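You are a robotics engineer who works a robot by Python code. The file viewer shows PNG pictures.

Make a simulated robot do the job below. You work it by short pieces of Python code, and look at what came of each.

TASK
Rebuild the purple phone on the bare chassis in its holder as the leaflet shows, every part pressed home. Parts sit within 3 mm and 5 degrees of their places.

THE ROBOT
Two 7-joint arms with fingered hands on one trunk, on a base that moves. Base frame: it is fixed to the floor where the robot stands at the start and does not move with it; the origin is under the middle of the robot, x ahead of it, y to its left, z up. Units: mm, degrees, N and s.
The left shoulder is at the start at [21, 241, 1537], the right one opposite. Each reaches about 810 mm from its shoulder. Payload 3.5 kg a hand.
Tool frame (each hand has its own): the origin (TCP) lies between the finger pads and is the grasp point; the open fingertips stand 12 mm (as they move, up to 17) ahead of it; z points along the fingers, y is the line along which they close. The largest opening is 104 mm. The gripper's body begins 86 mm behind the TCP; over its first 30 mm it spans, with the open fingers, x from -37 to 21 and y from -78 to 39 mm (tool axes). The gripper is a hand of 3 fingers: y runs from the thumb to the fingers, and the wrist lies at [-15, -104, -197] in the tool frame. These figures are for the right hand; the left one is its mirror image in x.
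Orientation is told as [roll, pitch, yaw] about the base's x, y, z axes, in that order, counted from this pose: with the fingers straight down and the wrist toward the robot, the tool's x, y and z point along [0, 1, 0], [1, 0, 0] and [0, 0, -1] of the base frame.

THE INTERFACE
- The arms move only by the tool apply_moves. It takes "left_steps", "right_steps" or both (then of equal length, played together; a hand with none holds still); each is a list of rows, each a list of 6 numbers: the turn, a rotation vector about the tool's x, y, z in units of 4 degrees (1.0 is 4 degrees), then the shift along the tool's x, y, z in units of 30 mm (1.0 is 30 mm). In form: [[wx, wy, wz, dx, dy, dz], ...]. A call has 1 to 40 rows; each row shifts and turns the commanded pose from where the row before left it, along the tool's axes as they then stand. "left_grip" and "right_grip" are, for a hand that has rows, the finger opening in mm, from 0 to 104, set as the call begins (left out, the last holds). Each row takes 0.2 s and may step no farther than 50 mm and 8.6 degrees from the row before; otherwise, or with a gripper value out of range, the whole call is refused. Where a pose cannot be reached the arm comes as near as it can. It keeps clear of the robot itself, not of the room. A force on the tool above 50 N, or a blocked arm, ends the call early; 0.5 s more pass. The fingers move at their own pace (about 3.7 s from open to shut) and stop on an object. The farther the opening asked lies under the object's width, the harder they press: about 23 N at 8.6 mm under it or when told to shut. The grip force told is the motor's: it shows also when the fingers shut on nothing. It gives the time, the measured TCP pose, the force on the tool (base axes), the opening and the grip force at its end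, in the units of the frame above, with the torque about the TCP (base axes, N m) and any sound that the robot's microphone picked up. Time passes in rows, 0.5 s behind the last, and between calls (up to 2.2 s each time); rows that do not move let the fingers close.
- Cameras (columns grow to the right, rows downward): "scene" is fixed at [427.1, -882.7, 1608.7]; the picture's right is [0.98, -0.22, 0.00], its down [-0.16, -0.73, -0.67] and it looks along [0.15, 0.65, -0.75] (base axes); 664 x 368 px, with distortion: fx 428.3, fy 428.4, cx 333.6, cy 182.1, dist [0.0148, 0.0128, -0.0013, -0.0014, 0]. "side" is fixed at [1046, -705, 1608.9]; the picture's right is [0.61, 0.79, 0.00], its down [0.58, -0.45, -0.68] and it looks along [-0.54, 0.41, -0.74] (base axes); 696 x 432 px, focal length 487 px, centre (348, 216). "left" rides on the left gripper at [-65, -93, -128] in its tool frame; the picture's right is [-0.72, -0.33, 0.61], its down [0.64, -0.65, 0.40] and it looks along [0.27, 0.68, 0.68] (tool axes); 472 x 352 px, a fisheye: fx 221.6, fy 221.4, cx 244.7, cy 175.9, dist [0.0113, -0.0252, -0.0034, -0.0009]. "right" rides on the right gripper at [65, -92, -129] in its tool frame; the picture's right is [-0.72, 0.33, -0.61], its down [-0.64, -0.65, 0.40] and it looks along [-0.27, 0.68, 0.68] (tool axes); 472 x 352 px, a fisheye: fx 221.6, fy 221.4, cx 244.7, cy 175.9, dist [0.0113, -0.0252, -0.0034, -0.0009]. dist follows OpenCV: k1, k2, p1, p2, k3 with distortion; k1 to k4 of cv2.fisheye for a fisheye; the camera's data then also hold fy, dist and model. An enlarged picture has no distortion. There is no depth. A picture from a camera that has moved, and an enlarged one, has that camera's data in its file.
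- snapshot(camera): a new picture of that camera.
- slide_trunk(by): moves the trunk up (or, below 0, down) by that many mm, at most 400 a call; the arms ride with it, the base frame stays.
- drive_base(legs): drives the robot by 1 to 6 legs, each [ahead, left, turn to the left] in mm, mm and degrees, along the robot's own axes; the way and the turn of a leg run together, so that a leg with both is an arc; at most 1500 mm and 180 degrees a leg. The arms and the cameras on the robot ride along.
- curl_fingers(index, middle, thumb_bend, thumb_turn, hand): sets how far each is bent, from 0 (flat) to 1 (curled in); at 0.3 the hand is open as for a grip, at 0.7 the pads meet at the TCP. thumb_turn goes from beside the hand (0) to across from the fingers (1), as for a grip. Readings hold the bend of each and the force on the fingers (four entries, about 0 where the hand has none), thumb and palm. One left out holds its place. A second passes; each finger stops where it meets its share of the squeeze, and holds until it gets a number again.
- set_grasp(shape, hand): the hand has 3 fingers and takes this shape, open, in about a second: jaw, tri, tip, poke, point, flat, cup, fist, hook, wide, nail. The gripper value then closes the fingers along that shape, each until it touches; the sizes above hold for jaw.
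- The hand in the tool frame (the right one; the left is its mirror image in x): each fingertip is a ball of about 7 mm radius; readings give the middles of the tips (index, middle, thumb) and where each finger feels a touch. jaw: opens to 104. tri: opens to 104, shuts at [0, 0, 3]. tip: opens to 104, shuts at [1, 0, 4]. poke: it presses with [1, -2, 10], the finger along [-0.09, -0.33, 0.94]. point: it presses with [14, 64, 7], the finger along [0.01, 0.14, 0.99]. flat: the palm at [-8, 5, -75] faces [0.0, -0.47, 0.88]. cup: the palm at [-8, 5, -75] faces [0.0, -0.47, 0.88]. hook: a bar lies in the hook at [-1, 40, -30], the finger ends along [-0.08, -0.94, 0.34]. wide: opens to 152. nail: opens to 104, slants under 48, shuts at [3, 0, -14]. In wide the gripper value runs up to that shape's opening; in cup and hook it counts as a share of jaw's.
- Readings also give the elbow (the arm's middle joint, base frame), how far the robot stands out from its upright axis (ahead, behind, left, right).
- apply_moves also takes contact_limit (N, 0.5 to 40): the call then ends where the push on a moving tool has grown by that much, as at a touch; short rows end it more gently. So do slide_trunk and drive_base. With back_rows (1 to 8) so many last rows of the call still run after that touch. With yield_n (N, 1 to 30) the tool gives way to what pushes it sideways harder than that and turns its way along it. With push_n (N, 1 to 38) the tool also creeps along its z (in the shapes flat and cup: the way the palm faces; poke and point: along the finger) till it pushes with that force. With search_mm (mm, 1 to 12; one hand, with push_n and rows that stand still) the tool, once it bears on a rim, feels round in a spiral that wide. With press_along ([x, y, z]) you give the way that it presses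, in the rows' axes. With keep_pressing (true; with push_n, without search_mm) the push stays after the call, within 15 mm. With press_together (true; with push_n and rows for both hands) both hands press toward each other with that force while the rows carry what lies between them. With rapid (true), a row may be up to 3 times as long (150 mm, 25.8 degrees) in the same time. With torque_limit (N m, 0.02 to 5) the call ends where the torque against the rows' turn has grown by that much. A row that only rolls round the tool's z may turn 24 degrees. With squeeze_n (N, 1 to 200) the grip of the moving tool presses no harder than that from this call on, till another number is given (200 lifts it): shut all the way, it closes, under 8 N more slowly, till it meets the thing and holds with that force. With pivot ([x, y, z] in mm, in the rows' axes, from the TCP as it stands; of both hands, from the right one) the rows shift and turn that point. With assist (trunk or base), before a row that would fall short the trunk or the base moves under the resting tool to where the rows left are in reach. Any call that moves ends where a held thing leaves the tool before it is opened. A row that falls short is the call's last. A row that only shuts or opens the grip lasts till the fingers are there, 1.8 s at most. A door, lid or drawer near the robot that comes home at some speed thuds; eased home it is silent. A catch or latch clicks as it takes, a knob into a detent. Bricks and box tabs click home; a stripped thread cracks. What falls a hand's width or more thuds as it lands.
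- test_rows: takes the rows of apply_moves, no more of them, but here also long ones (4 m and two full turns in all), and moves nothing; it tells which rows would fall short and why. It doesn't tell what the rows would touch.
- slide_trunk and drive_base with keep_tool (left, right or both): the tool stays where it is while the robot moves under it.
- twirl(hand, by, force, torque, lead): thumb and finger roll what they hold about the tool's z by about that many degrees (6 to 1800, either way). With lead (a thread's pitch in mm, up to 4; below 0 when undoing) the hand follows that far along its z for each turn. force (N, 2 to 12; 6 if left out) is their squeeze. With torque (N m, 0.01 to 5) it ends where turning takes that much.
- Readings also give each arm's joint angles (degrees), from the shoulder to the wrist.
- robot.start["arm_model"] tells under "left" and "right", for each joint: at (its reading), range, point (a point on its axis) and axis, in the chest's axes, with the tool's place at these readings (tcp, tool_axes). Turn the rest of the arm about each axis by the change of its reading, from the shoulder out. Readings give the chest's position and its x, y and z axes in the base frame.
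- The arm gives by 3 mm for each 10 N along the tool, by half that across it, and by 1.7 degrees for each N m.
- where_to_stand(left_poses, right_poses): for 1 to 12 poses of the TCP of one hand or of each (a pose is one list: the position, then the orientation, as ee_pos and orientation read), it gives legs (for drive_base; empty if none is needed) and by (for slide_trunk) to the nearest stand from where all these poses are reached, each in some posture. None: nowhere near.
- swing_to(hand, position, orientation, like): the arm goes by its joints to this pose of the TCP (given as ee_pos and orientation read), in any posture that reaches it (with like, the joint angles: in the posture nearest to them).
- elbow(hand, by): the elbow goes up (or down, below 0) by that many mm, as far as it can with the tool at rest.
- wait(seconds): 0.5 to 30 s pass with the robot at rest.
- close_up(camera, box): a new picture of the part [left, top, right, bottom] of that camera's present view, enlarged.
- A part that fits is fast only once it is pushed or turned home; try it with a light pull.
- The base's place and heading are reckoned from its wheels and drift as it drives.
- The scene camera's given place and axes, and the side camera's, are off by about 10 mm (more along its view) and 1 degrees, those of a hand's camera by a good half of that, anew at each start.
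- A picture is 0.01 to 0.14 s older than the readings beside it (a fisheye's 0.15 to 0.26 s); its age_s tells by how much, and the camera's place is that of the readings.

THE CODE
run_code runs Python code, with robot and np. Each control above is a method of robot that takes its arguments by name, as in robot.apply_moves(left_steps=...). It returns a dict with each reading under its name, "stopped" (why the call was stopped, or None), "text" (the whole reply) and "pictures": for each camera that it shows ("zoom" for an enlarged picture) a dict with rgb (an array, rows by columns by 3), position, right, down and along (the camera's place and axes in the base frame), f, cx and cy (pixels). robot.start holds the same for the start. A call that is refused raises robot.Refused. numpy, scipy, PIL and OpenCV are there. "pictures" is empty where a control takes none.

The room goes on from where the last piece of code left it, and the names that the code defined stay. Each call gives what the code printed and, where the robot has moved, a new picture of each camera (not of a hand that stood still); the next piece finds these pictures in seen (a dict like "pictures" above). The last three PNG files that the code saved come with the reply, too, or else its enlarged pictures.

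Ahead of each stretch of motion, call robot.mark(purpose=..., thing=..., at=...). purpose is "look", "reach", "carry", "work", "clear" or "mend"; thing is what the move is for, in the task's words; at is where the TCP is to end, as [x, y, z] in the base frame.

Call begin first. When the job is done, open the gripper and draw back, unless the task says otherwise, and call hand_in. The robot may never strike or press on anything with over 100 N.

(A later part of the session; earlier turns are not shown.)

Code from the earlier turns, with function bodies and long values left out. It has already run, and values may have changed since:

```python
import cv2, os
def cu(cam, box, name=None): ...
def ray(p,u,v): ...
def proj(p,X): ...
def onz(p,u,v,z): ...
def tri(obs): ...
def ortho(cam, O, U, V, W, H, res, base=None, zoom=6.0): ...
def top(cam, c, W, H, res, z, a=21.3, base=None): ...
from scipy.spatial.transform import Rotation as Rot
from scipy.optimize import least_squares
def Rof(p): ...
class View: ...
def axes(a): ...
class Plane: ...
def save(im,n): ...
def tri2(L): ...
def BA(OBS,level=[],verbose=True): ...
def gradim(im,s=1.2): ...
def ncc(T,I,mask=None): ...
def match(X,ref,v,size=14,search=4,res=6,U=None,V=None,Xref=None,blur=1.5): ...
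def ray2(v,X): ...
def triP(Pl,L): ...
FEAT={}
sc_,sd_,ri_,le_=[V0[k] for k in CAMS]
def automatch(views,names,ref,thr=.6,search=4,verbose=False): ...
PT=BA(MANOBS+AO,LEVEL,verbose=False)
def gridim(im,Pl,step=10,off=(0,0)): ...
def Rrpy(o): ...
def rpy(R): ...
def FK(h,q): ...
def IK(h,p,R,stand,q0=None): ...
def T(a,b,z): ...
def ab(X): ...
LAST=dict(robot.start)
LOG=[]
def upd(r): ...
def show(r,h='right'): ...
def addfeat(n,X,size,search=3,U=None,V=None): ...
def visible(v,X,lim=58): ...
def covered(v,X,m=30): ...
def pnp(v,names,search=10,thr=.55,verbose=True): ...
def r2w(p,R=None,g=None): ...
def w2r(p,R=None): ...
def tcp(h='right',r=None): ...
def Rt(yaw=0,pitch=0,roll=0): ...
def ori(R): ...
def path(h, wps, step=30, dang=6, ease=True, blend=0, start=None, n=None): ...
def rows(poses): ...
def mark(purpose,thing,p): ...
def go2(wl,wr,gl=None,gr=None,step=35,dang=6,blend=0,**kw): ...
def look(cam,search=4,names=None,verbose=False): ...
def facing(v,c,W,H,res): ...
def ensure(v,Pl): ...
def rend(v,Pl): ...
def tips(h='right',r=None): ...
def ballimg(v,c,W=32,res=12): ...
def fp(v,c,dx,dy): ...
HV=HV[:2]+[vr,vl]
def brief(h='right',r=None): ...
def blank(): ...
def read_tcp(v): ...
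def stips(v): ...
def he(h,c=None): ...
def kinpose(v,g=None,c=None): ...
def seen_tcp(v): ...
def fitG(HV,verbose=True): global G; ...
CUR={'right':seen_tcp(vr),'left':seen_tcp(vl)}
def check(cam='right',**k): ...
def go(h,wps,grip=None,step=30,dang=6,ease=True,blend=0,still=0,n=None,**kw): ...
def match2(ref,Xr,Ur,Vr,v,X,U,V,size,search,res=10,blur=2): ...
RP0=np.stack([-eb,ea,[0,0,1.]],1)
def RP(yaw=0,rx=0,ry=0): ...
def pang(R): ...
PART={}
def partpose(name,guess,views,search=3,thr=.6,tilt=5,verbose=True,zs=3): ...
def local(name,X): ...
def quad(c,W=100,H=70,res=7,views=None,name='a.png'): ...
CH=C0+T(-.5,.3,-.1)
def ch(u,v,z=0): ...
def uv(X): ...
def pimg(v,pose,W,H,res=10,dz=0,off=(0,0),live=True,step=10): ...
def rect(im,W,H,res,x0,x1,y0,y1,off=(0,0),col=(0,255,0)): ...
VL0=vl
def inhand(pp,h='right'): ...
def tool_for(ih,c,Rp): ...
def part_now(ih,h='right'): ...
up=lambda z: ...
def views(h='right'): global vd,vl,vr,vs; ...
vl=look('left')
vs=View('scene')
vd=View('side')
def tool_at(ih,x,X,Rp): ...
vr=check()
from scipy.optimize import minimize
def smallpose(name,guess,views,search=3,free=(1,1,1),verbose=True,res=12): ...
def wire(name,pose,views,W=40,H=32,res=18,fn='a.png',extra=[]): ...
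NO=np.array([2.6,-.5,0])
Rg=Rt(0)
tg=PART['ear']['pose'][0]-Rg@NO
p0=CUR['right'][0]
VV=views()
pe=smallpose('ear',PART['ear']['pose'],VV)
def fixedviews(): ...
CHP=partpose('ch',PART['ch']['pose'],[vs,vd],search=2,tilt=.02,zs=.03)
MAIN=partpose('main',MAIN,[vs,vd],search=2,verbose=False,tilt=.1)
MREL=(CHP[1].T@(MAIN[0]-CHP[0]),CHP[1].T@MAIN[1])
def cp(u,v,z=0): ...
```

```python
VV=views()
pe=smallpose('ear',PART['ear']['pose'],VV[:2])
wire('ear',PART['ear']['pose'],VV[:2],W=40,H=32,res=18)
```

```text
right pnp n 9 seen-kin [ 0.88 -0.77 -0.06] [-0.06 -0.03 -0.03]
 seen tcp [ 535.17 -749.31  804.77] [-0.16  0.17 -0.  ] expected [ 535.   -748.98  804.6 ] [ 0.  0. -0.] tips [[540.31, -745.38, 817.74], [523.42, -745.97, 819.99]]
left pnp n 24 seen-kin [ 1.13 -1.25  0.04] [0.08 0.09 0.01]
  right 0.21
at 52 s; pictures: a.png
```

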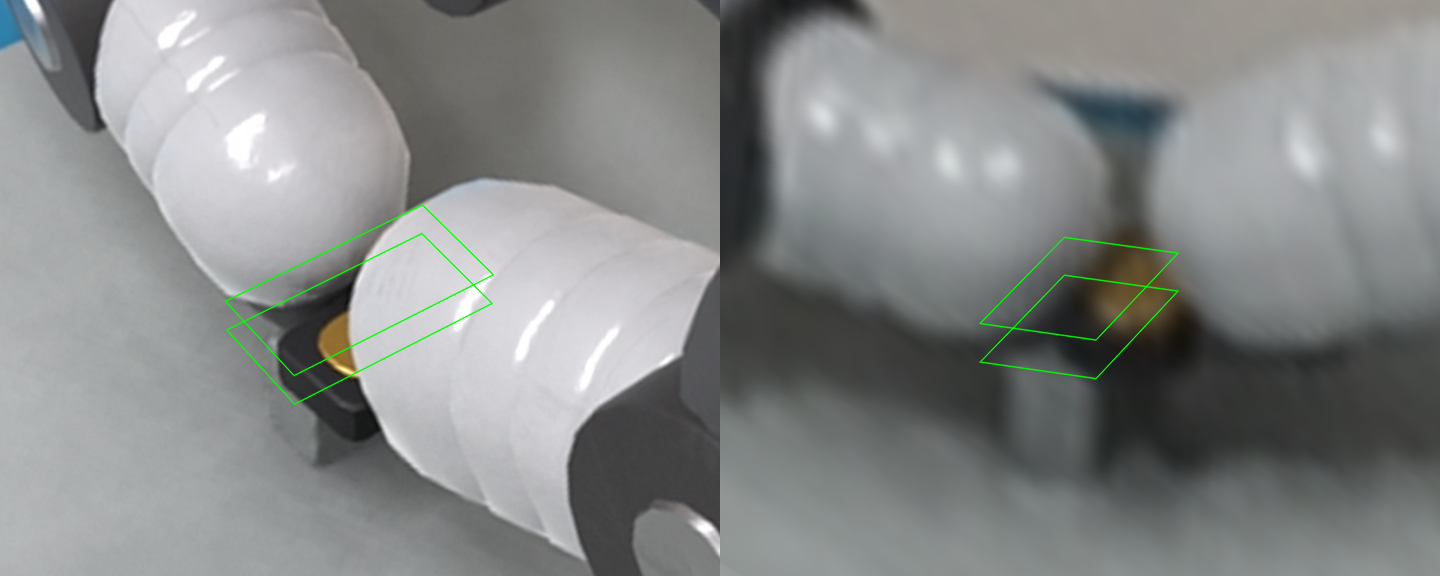

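```python
c0=PART['ear']['pose'][0]+T(-3,0,-1)
ims=[]
for v in VV[:2]:
    Pl=facing(v,c0,24,24,30); im=rend(v,Pl); ims.append((np.sqrt(im/255.)*255).astype(np.uint8))
save(np.hstack(ims),'a.png')
```

```text
at 52 s; pictures: a.png
```

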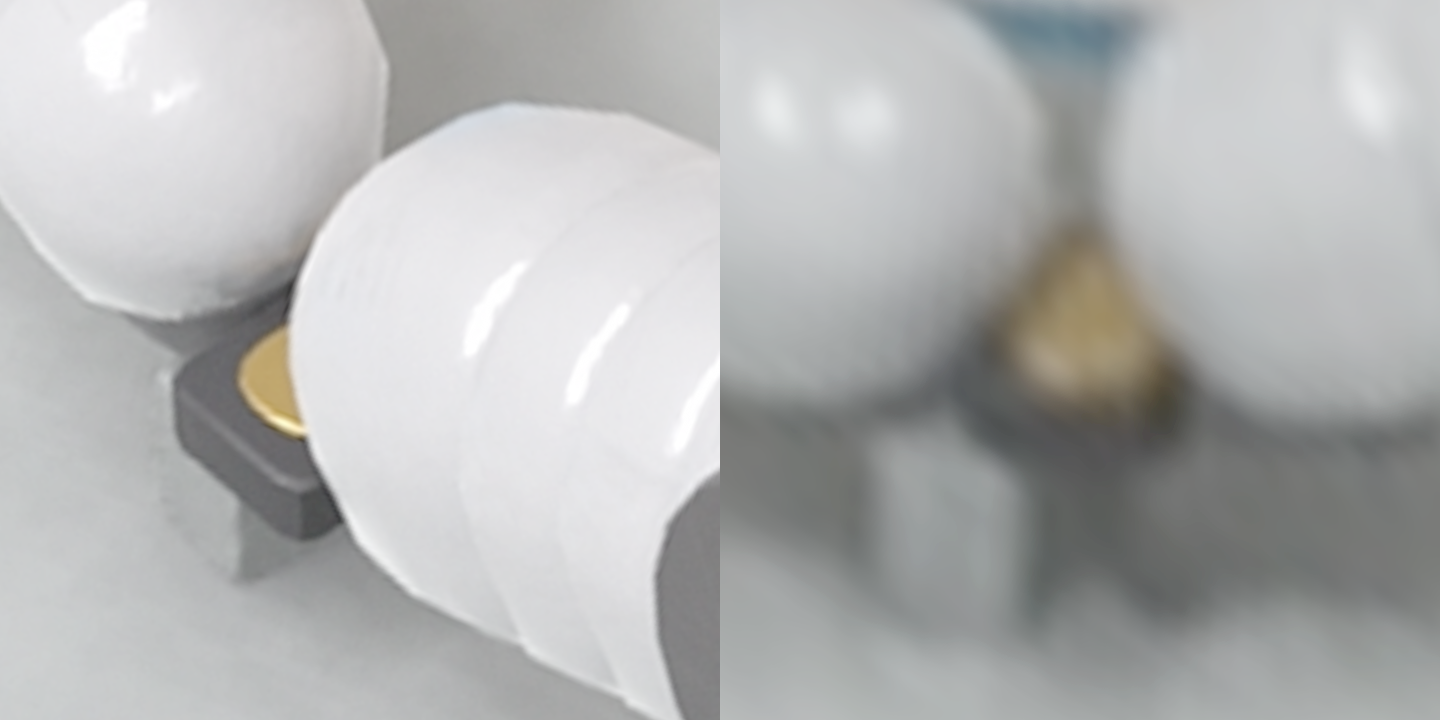

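```python
def clickfit(guess,obs,tilt=4,zs=.5,verbose=True):
    # obs: (view, plane, (px), x) or (view, plane, px, x, dir) for a point on an edge
    cg,Rg_=guess
    def pose(z): return cg+z[3:],Rot.from_rotvec(np.radians(z[:3])).as_matrix()@Rg_
    def f(z):
        c,R=pose(z); out=[]
        for o in obs:
            v,Pl,q,x=o[:4]; a=Pl.px(c+R@np.array(x,float),v); d=(a-np.array(q))/Pl.res/.1
            if len(o)>4:
                b=Pl.px(c+R@(np.array(x,float)+np.array(o[4],float)),v)-a; b/=np.linalg.norm(b); out.append([d[0]*b[1]-d[1]*b[0]])
            else: out.append(d)
        return np.concatenate(out+[z[:2]/tilt,[z[2]/30],z[3:5]/10,[z[5]/zs]])
    z=least_squares(f,np.zeros(6)).x; c,R=pose(z)
    if verbose: print('fit ab',ab(c),'angles',pang(R),'res',f(z)[:-6]*.1)
    return c,R
Pr=facing(vr,c0,24,24,30); Pl_=facing(vl,c0,24,24,30)
pe=clickfit((c0+up(1),RP(10)),[(vr,Pr,(166,380),(-6.7,3.4,0)),(vr,Pr,(298,494),(-6.7,-3.4,0)),(vr,Pr,(300,545),(-6.7,-3.4,-2.3)),(vr,Pr,(290,290),(0,3.4,0),(1,0,0)),(vr,Pr,(340,521),(-5,-3.4,-2.3),(1,0,0))])
wire('ear',pe,VV[:2],W=24,H=24,res=30)
```

```text
fit ab [ 531.72 -747.38  812.44] angles [ 1.45 -2.14  5.96] res [-0.09 -0.01  0.06  0.12  0.04 -0.09 -0.13  0.16]
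at 52 s; pictures: a.png
```

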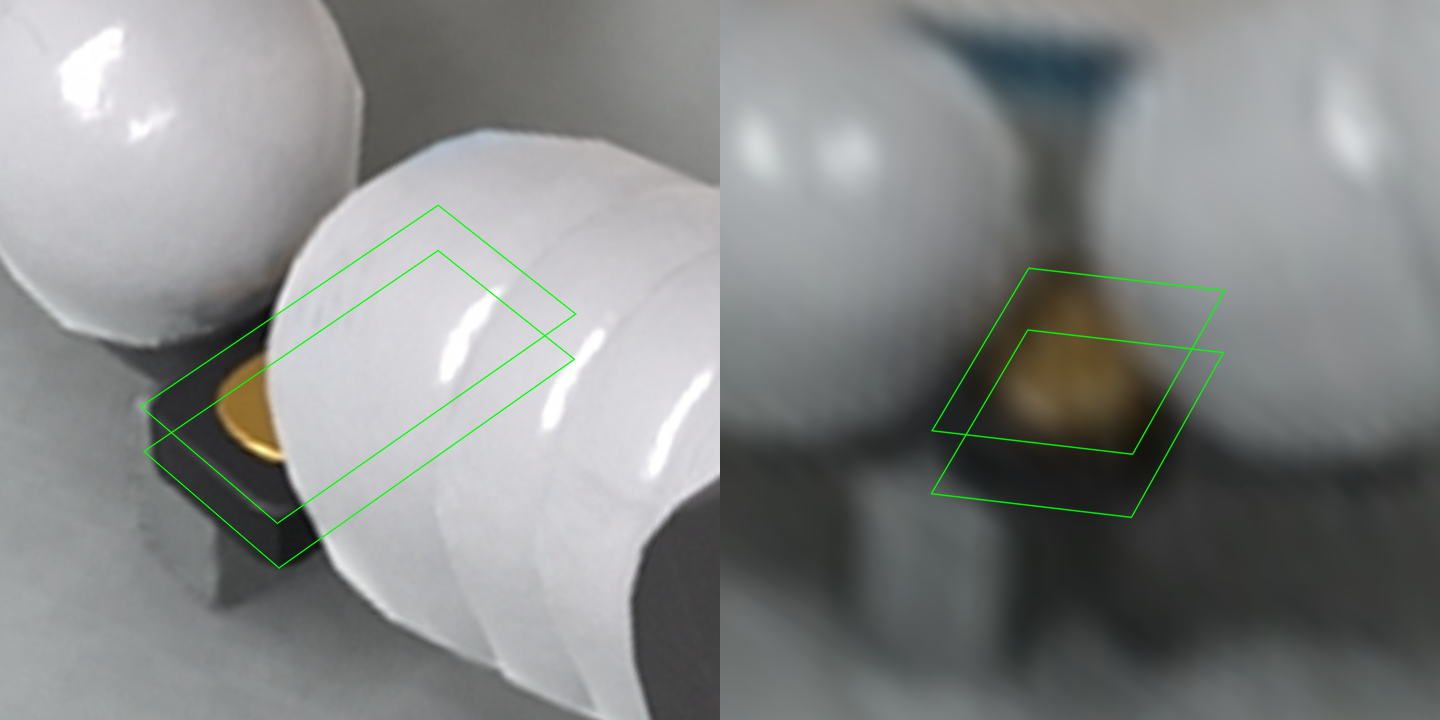

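```python
pe=(pe[0],RP(7,0.5,-1))
IH=inhand(pe)
def mp(u,v,z=0): return MAIN[0]+MAIN[1]@np.array([u,v,z],float)
im=pimg(HV[2],PART['main']['pose'],44,44,res=20,off=(12,5),live=False,step=5); rect(im,44,44,20,2.9-6.7,2.9+6.7,17.1-3.4,17.1+3.4,(12,5)); 
im2=pimg(sd_,PART['main']['pose'],44,44,res=20,off=(12,5),live=False,step=5); rect(im2,44,44,20,2.9-6.7,2.9+6.7,17.1-3.4,17.1+3.4,(12,5)); save(np.hstack([im,im2]),'b.png')
pt,Rt_=tool_for(IH,mp(2.9,17.1,2.3+5),RP(-.3,-1.5,0)); print(ab(pt),ori(Rt_))
mark('carry','earpiece',pt-up(5))
p0=CUR['right'][0]
r=go('right',[(p0+up(18),None),(pt+T(4,-20,10),Rt_),(pt,Rt_)],step=28,blend=12,still=2)
```

```text
[ 505.4  -504.7   816.27] [ 0.58  2.28 -7.31]
right t 55.2 ab [ 504.69 -507.57  816.9 ] ori [ 0.4   2.11 -7.38] F [-0.35 -0.62  0.1 ] gap 1.8 gf 2.9 ff [3.1, 0.1, 0.0, 0.1, 3.1, 0.0] 
   tips [[3.9, 5.1, -13.0], [-8.3, -4.2, -51.6], [3.3, -11.8, -15.2]] stop None {'left_mean force': [-0.16, 0.08, -0.2], 'right_mean force': [0.09, 0.52, 0.2], 'right_touch': [[0.5, 0.2, -7.2], None, [-1.6, -6.8, -8.0]]}
at 55 s; pictures: scene, right, side, b.png
```

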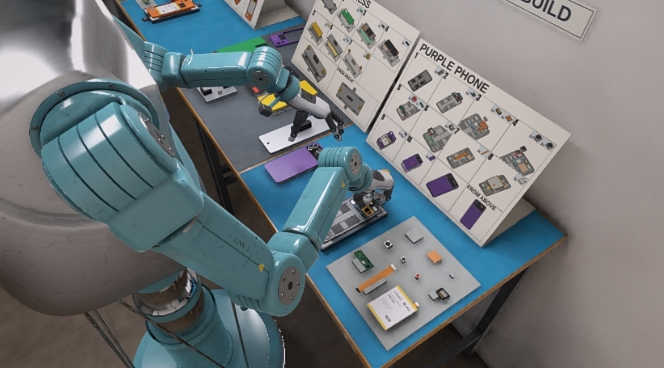

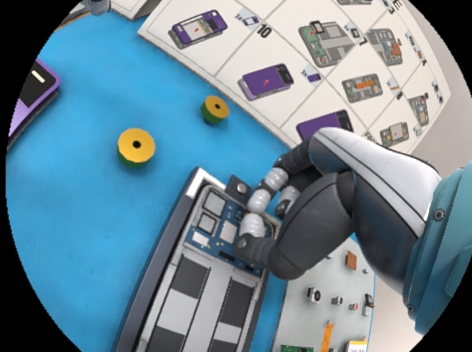

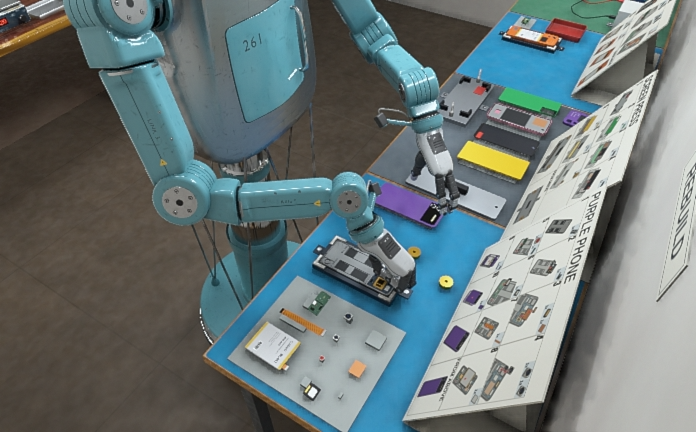

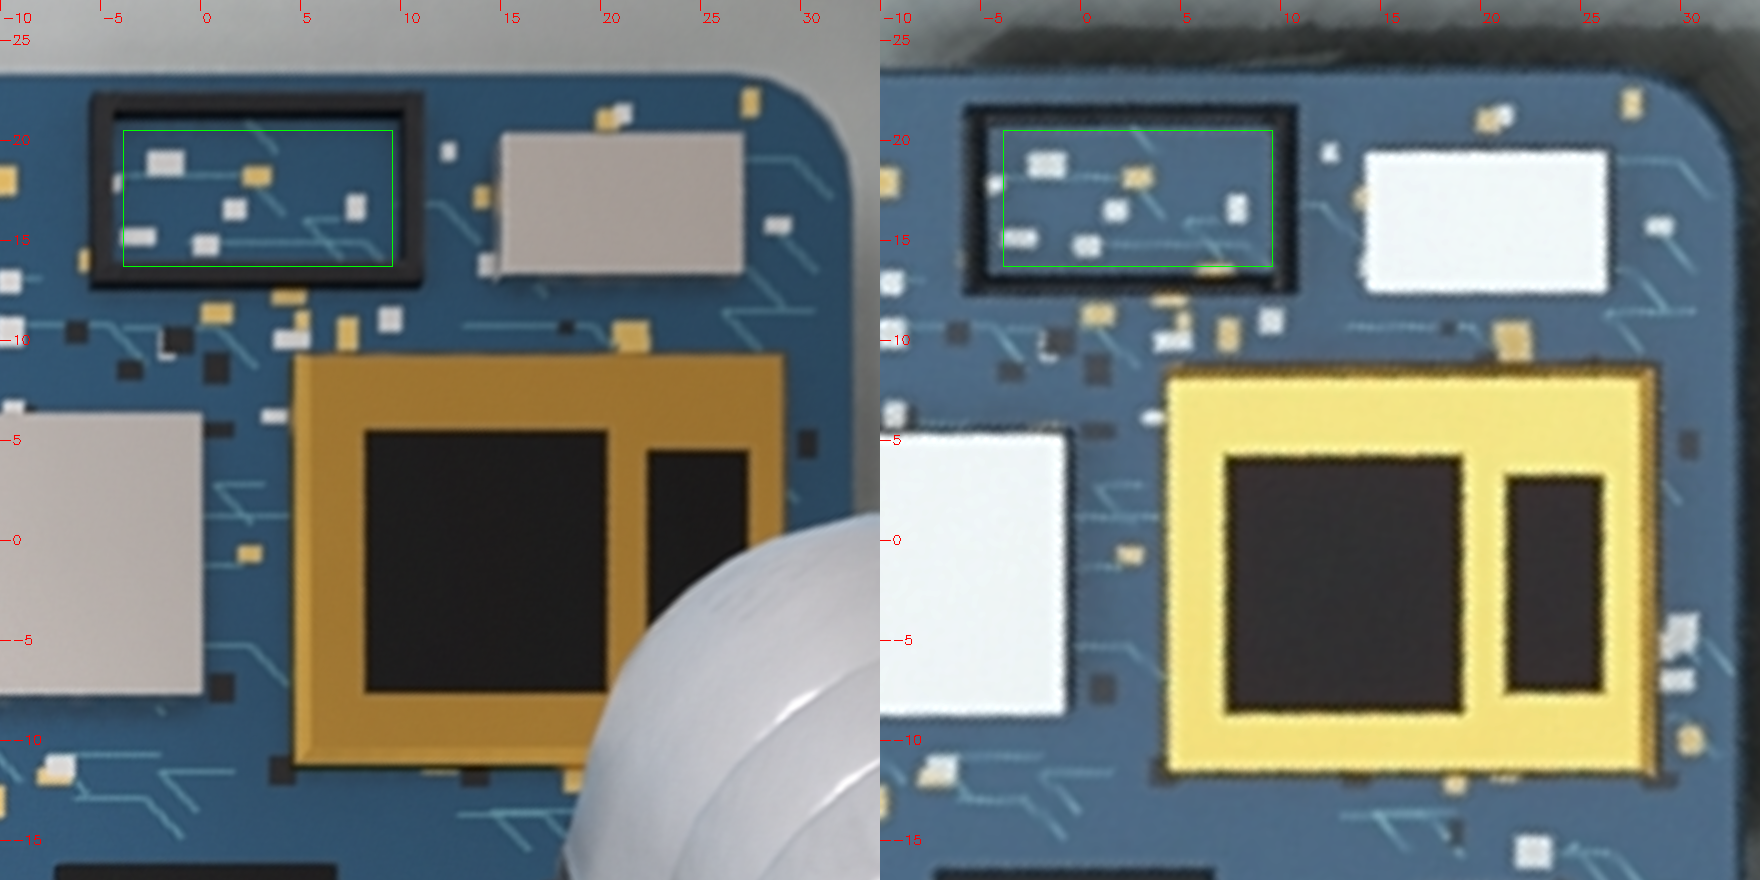

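```python
VV=views()
pe=part_now(IH); print(MAIN[1].T@(pe[0]-MAIN[0]),pang(pe[1]))
def wire(name,pose,views,W=40,H=32,res=18,fn='a.png',extra=[],gam=.6):
    global WP
    c,R=pose; d=np.array(PART[name]['dim']); ims=[]; WP=[]
    for v in views:
        Pl=facing(v,c,W,H,res); WP.append(Pl); im=np.ascontiguousarray(((rend(v,Pl)/255.)**gam*255).astype(np.uint8))
        for (cc,RR),col in [(pose,(0,255,0))]+[(e,(255,0,0)) for e in extra]:
            for z in(0,-d[2]):
                if 'round' in PART[name]: xs=[(np.cos(t),np.sin(t)) for t in np.linspace(0,6.283,33)]
                else: xs=((-1,-1),(1,-1),(1,1),(-1,1))
                q=Pl.px(np.array([cc+RR@np.array([sx*d[0]/2,sy*d[1]/2,z]) for sx,sy in xs]),v)
                cv2.polylines(im,[np.round((q-.5)*16).astype(np.int32)],True,col,1,cv2.LINE_AA,4)
        ims.append(im)
    save(np.vstack([np.hstack(ims[:2]),np.hstack(ims[2:])]) if len(ims)==4 else np.hstack(ims),fn)
wire('ear',pe,VV[:2],W=32,H=32,res=24)
```

```text
right pnp n 17 seen-kin [-1.21  0.66 -0.6 ] [-0.08 -0.01 -0.1 ]
 seen tcp [ 503.44 -506.89  816.33] [ 0.32  2.09 -7.48] expected [ 505.4  -504.7   816.27] [ 0.58  2.28 -7.31] tips [[509.46, -503.82, 829.15], [492.71, -502.24, 831.96]]
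left pnp n 22 seen-kin [ 1.1  -1.35 -0.22] [0.08 0.1  0.01]
[ 5.06 15.13  7.34] [-1.34 -0.29 -0.47]
at 55 s; pictures: a.png
```

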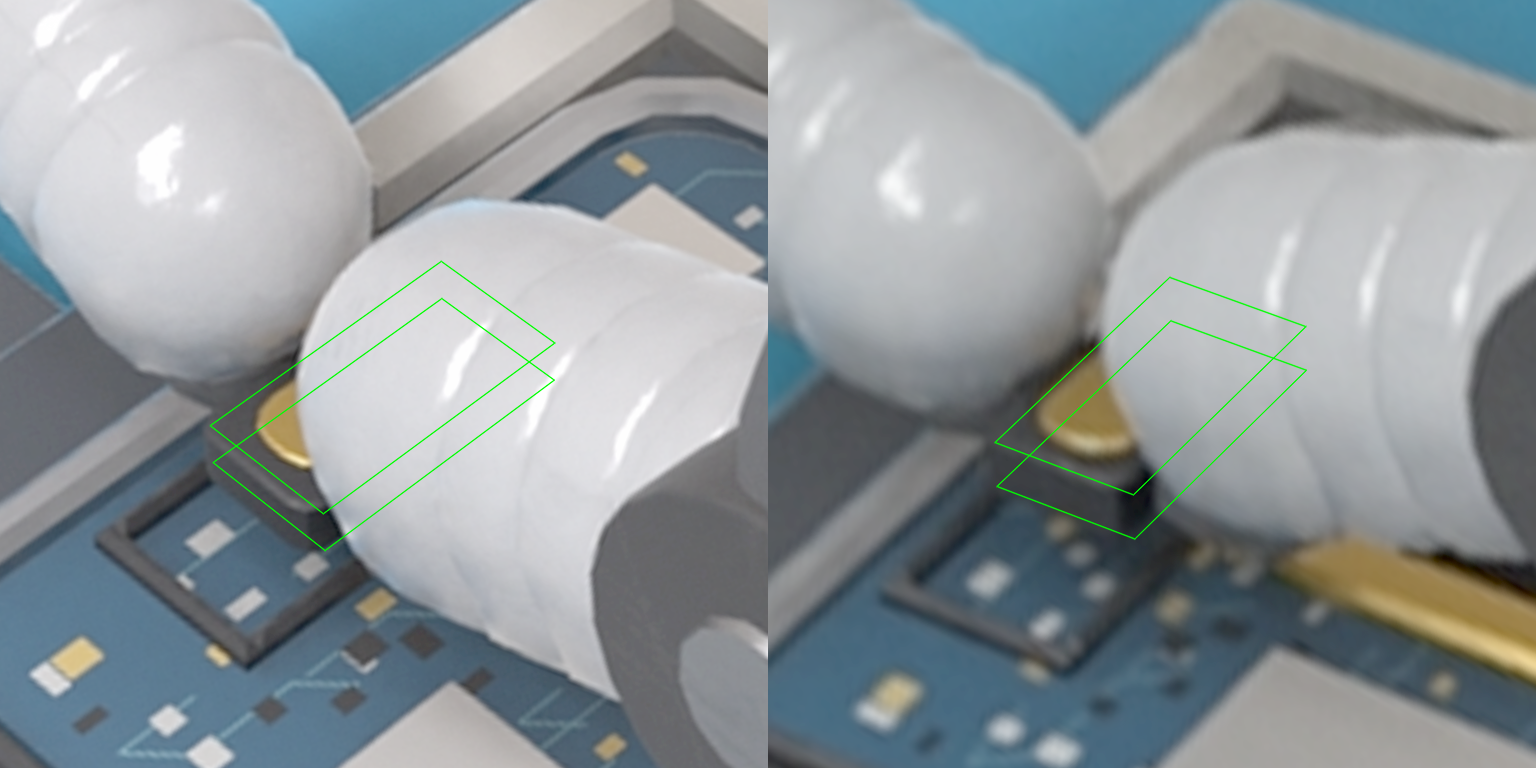

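```python
TE=(mp(2.8,17.3,2.3),RP(-.3,-1.3,0))
def err(ih,Tg,h='right'):
    c,R=part_now(ih,h); print('  off (u,v,z)',RP0.T@(c-Tg[0]),'ang',pang(R))
pt,Rt_=tool_for(IH,TE[0]+up(2.2),TE[1])
r=go('right',[(pt,Rt_)],n=3,still=2)
vr=check(); err(IH,TE); blank()
```

```text
right t 56.4 ab [ 506.6  -503.06  813.2 ] ori [ 0.9   2.01 -7.38] F [-1.29 -0.57 -0.2 ] gap 1.4 gf 2.9 ff [3.1, 0.0, 0.1, 0.1, 3.4, 0.1] 
   tips [[3.9, 5.1, -13.0], [-8.3, -4.2, -51.6], [3.3, -11.8, -15.2]] stop None {'left_mean force': [-0.44, 0.55, -0.13], 'right_mean force': [-0.17, -0.24, 0.19], 'right_touch': [[0.1, -0.5, -7.8], None, [-0.7, -6.9, -7.9]]}
right pnp n 17 seen-kin [ 0.17 -0.24  0.7 ] [-0.09 -0.04 -0.03]
 seen tcp [ 506.77 -503.31  813.92] [ 0.81  1.96 -7.41] expected [ 505.62 -504.6   813.48] [ 0.61  2.08 -7.31] tips [[512.74, -500.34, 826.79], [495.99, -498.79, 829.56]]
  off (u,v,z) [-1.27  1.13  2.64] ang [-1.15  0.19 -0.41]
at 56 s; pictures: scene, right, side, a.png
```

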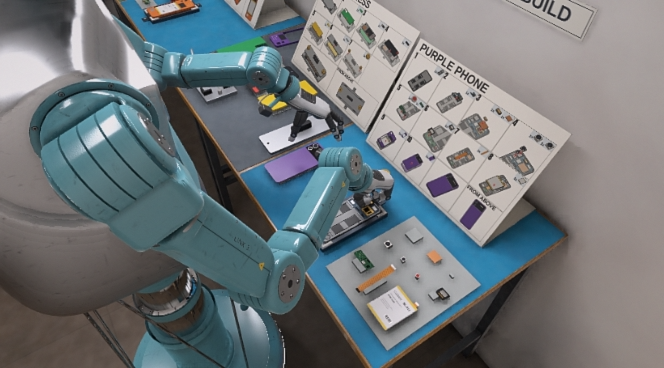

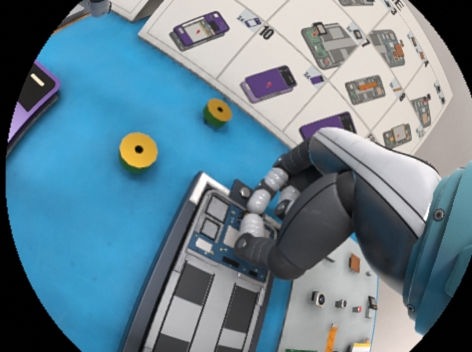

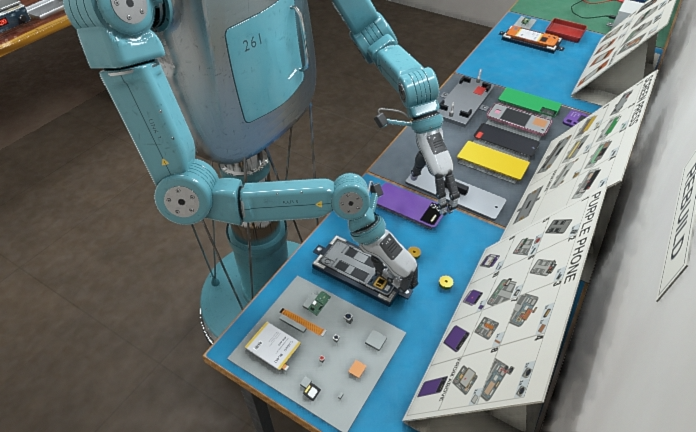

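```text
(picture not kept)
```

```python
def trim(ih,Tg,z,gain=1.0,h='right',n=2):
    c,R=part_now(ih,h); d=Tg[0]+up(z)-c; d[:2]*=gain
    r=go(h,[(CUR[h][0]+d,None)],n=n,still=2); v=check(h); err(ih,Tg,h); return v
vr=trim(IH,TE,1.9,.9); blank()
for L in LOG[-3:]: print(L['right_joint angles'])
```

```text
right t 57.2 ab [ 505.5  -504.56  812.6 ] ori [ 0.9   2.01 -7.38] F [-0.62  0.89  0.7 ] gap 1.4 gf 3.4 ff [3.2, 0.0, 0.0, 0.0, 3.3, 0.0] 
   tips [[3.9, 5.1, -13.0], [-8.3, -4.2, -51.6], [3.3, -11.8, -15.2]] stop None {'left_mean force': [0.01, -0.09, -0.35], 'right_mean force': [-0.04, -0.19, -0.3], 'right_touch': [[-0.3, -0.4, -7.6], None, [0.5, -6.7, -8.0]]}
right pnp n 17 seen-kin [0.33 0.65 0.3 ] [-0.01 -0.09 -0.01]
 seen tcp [ 505.84 -503.91  812.87] [ 0.9   1.92 -7.39] expected [ 505.75 -504.45  813.18] [ 0.81  1.96 -7.41] tips [[511.81, -500.95, 825.75], [495.05, -499.42, 828.5]]
  off (u,v,z) [-0.66  0.2   1.59] ang [-1.1   0.27 -0.39]
[20.6, 12.5, -36.1, 86.7, -4.0, -67.6, 45.7]
[20.8, 11.9, -36.1, 85.3, -4.1, -66.4, 45.9]
[20.7, 12.0, -36.1, 85.4, -4.1, -66.3, 46.0]
at 57 s; pictures: scene, side, a.png
```

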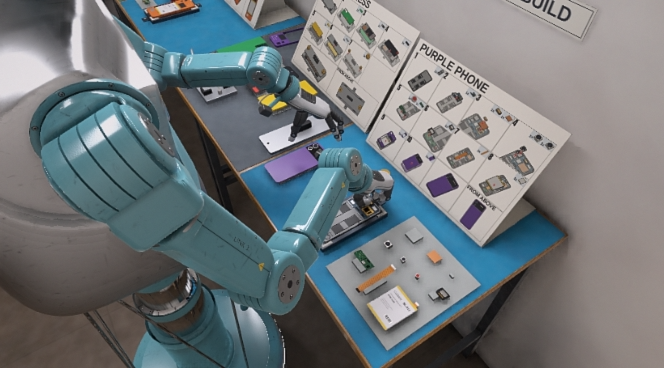

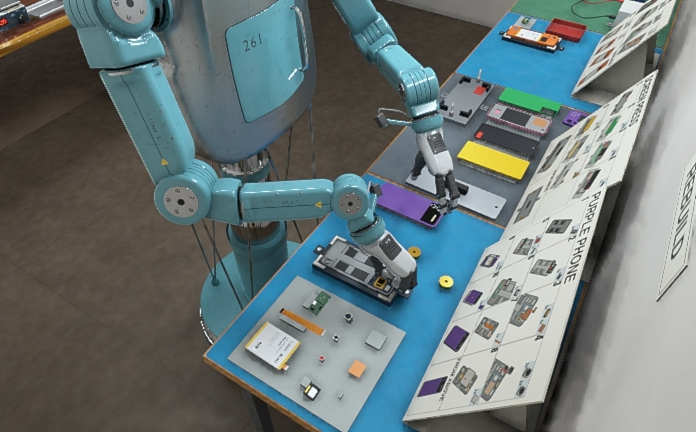

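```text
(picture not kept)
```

```python
vr=trim(IH,TE,.2,.9); vl=look('left')
wire('ear',part_now(IH),[vr,vl],W=32,H=32,res=24,extra=[TE])
```

```text
right t 58.1 ab [ 505.83 -505.11  811.7 ] ori [ 0.9   2.01 -7.38] F [-0.11 -0.28  0.9 ] gap 1.4 gf 2.8 ff [3.6, 0.0, 0.0, 0.0, 3.6, 0.0] 
   tips [[3.9, 5.1, -13.0], [-8.3, -4.2, -51.6], [3.3, -11.8, -15.2]] stop None {'left_mean force': [0.21, -0.02, -0.32], 'right_mean force': [-0.05, 0.25, 0.87], 'right_touch': [[-0.2, 0.4, -7.9], None, [0.3, -6.7, -8.1]]}
right pnp n 17 seen-kin [-0.52  0.24  0.53] [-0.04 -0.08 -0.03]
 seen tcp [ 505.32 -504.88  812.22] [ 0.87  1.92 -7.41] expected [ 505.67 -504.5   811.48] [ 0.9   1.92 -7.39] tips [[511.28, -501.92, 825.1], [494.52, -500.38, 827.85]]
  off (u,v,z) [ 0.31 -0.33  0.94] ang [-1.11  0.24 -0.41]
left pnp n 22 seen-kin [ 1.14 -1.23 -0.05] [0.08 0.08 0.01]
at 58 s; pictures: scene, side, a.png
```

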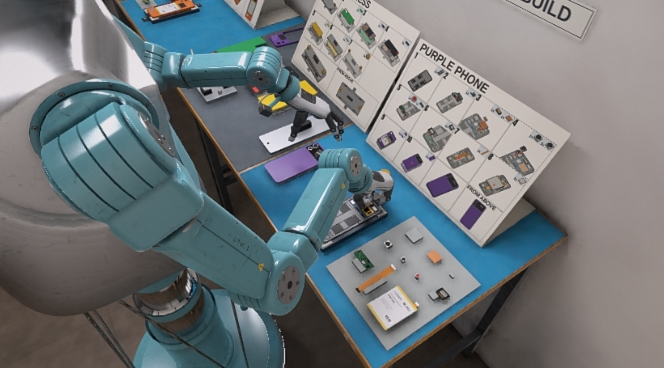

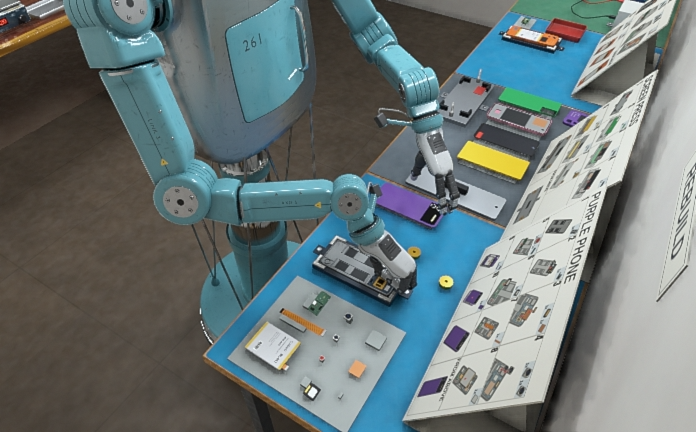

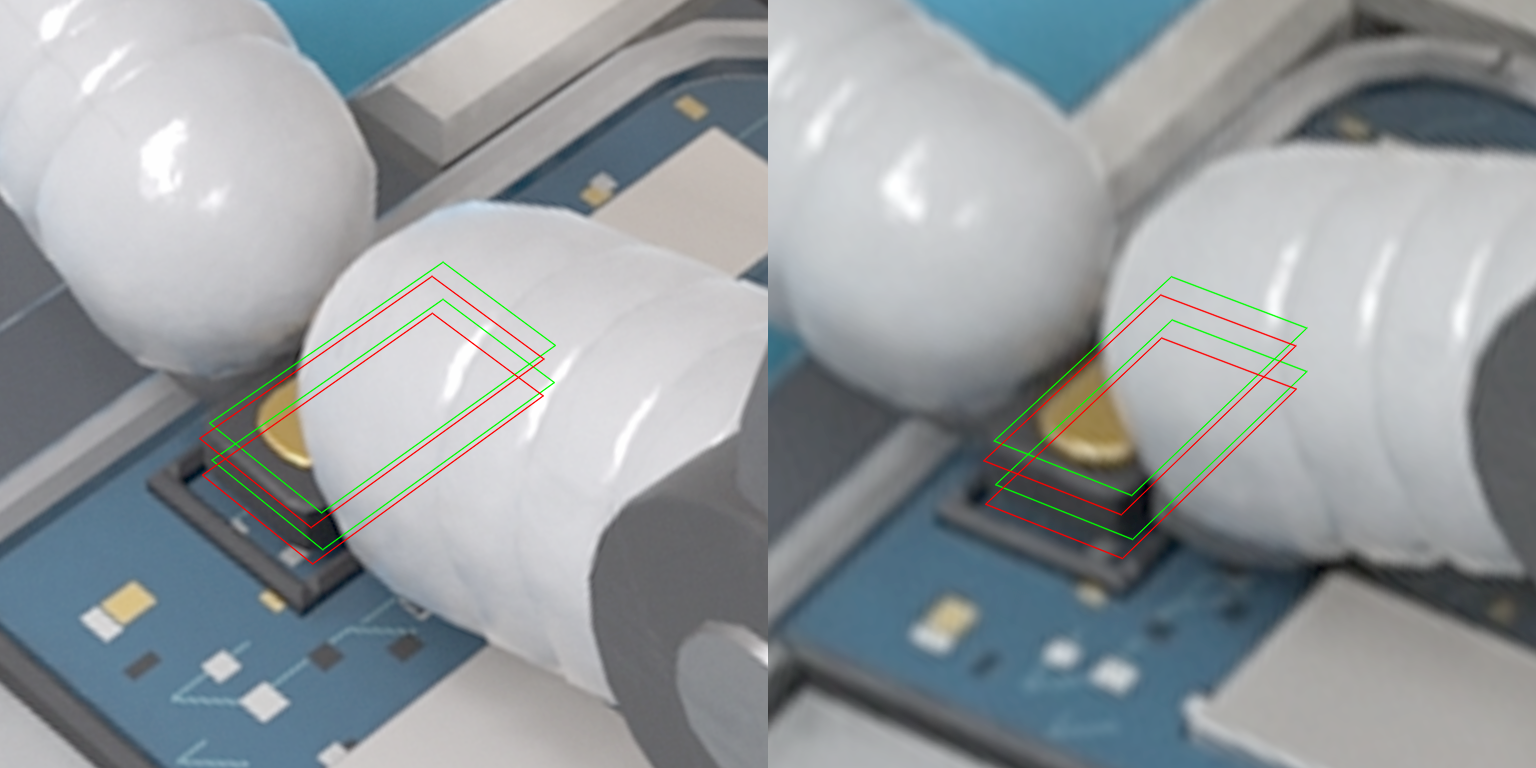

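```python
mark('work','earpiece',CUR['right'][0]-up(1))
CUR['right']=(CUR['right'][0]-up(.5),CUR['right'][1])
r=go('right',[(CUR['right'][0]+T(.3,.4,-.5),None),(CUR['right'][0]+T(.3,.4,-3),None)],n=4,still=2)
vr=look('right'); vl=look('left'); p,R=seen_tcp(vr); pe=(p+R@IH[0],R@IH[1]); print(RP0.T@(pe[0]-TE[0]))
wire('ear',pe,[vr,vl],W=32,H=32,res=24,extra=[TE])
```

```text
right t 59.5 ab [ 507.69 -503.57  812.4 ] ori [ 1.    1.81 -7.28] F [-0.56  0.22  5.9 ] gap 2.5 gf 3.0 ff [10.2, 0.0, 0.0, 0.1, 8.0, 0.0] 
   tips [[4.6, 5.2, -13.8], [-8.3, -4.2, -51.6], [2.1, -13.4, -14.7]] stop None {'left_mean force': [0.21, 0.3, 0.16], 'right_mean force': [-0.02, 0.11, 5.86], 'right_touch': [[2.8, 1.2, -7.5], None, [0.4, -7.1, -7.8]], 'heard': 'snap'}
right pnp n 17 seen-kin [-1.77 -0.53 -1.17] [ 0.01 -0.01 -0.12]
left pnp n 23 seen-kin [ 1.21 -1.27 -0.06] [0.08 0.08 0.  ]
[-0.5   0.21 -0.06]
at 60 s; pictures: scene, side, a.png
```

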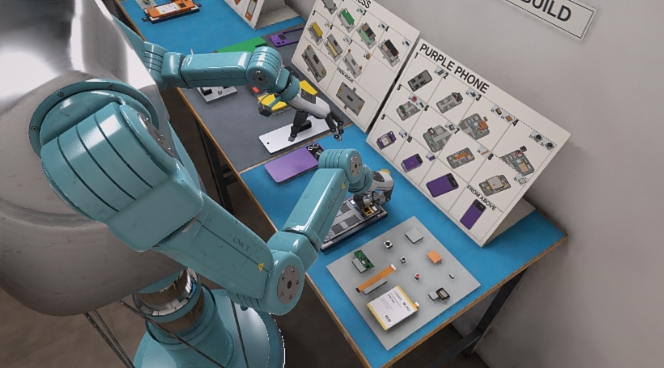

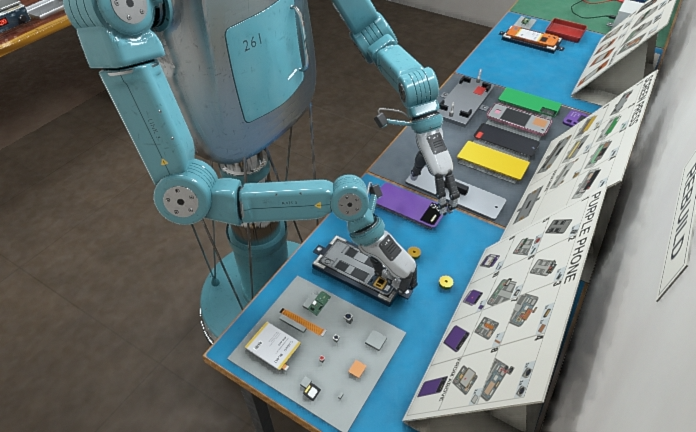

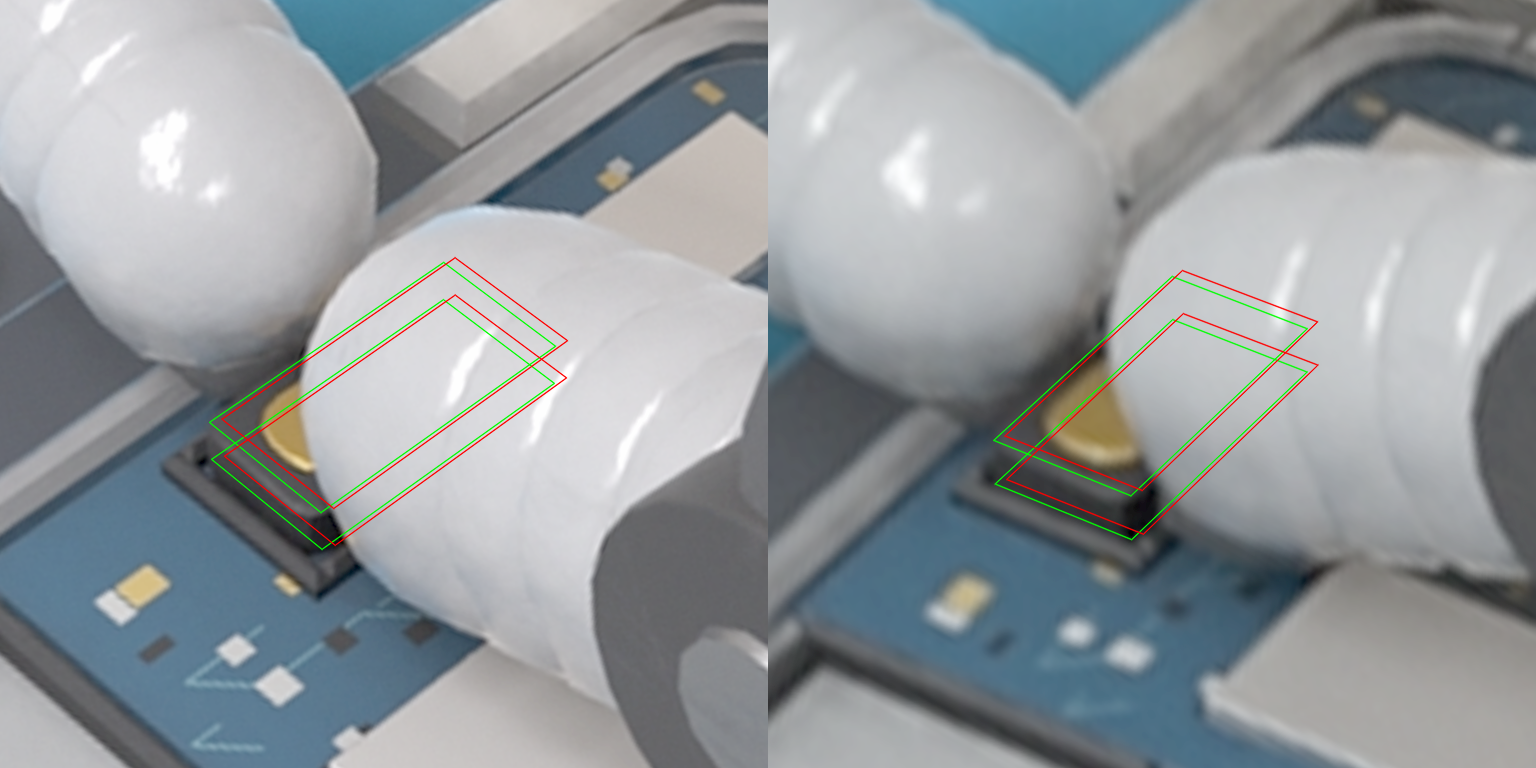

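```python
X,s=addfeat('tmp',T(535,-692,810.5),32,search=2); FEAT.pop('tmp'); print(ab(X),s)
SH=(X,RP(0))
ims=[rect(pimg(v,SH,36,32,res=15,live=False,step=5),36,32,15,-13.1,13.1,-11,11) for v in (sc_,sd_,ri_)]
save(np.hstack(ims),'a.png')
```

```text
[ 535.8  -691.54  809.06] 0.49197647
at 60 s; pictures: a.png
```

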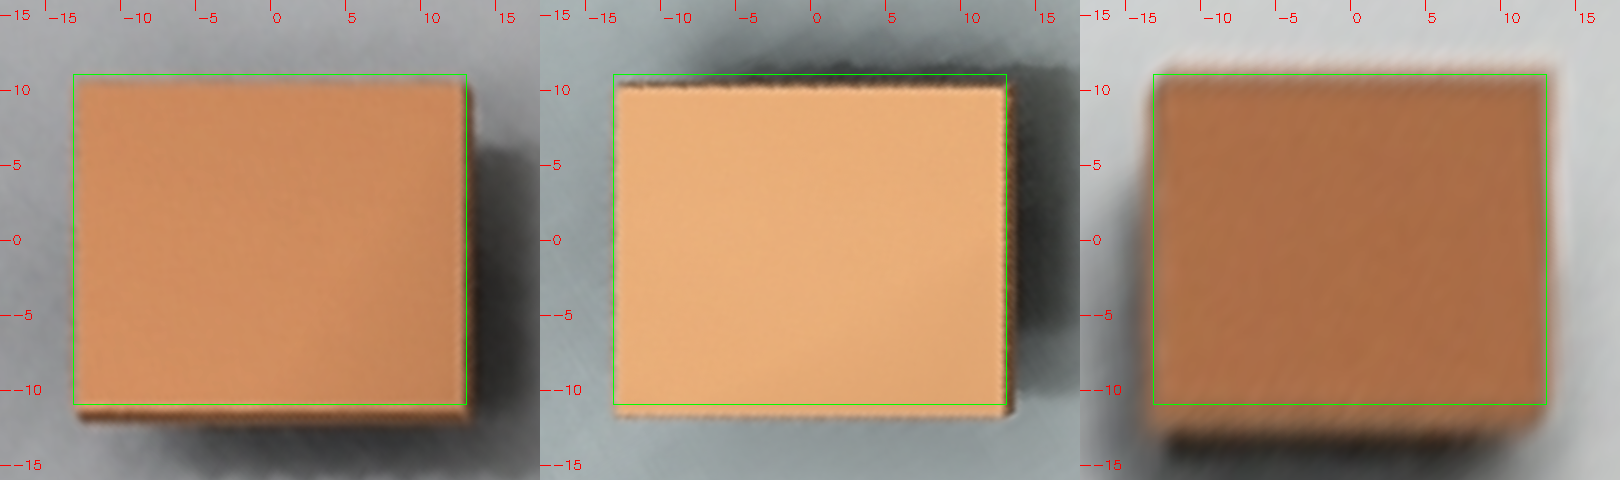

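```python
PART['sh']={'pose':(T(535.14,-691.75,809.6),RP(-.1)),'dim':(26,22,1.65)}
Rg=Rt(-3); tg=PART['sh']['pose'][0]-Rg@np.array([2.3,-1,0]); tg[2]=801.4
p0=CUR['right'][0]
mark('clear','earpiece',p0+up(20))
r=go('right',[(p0+up(3.5),None)],n=2,grip=28)
mark('reach','copper shield',tg)
r=go('right',[(p0+up(20),None),(tg+T(-2,12,22),Rg),(tg+up(8),Rg)],step=30,blend=12,still=2)
VV=views()
pe=smallpose('ear',TE,VV[1:],free=(1,1,1)); print(RP0.T@(pe[0]-TE[0]))
wire('sh',PART['sh']['pose'],VV[:2],W=60,H=48,res=13)
```

```text
right t 60.4 ab [ 504.57 -504.75  810.7 ] ori [ 0.9   2.01 -7.38] F [ 0.63 -0.03  0.5 ] gap 11.5 gf 0.1 ff [0.1, 0.0, 0.0, 0.0, 0.1, 0.0] 
   tips [[4.0, 9.9, -13.9], [-8.3, -4.2, -51.6], [3.0, -16.7, -15.0]] stop None {}
right t 63.2 ab [ 536.68 -694.93  808.81] ori [-0.2   0.31 -2.68] F [0.04 0.09 0.3 ] gap 28.6 gf 0.2 ff [0.0, 0.0, 0.0, 0.1, 0.1, 0.0] 
   tips [[2.3, 20.7, -14.0], [-9.6, -4.4, -47.7], [2.1, -22.4, -15.6]] stop None {'left_mean force': [-0.12, -0.12, -0.17], 'right_mean force': [-0.19, 0.14, -0.19]}
right pnp n 11 seen-kin [ 1.1   0.41 -1.07] [ 0.07 -0.15  0.  ]
 seen tcp [ 537.83 -694.5   807.66] [-0.13  0.16 -2.67] expected [ 536.02 -694.1   809.4 ] [ 0.  0. -3.] tips [[558.65, -693.14, 821.6], [515.59, -691.32, 823.32]]
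left pnp n 24 seen-kin [ 1.17 -1.22  0.04] [0.09 0.09 0.01]
  left 0.84  scene 0.92  side 0.94 -> ear ab [ 501.69 -501.31  819.78] uv [ 2.8  71.08  4.23] angles [ 1.58 -0.44 -2.55] score 0.95
[-1.07 -1.    0.69]
at 63 s; pictures: scene, right, side, a.png
```

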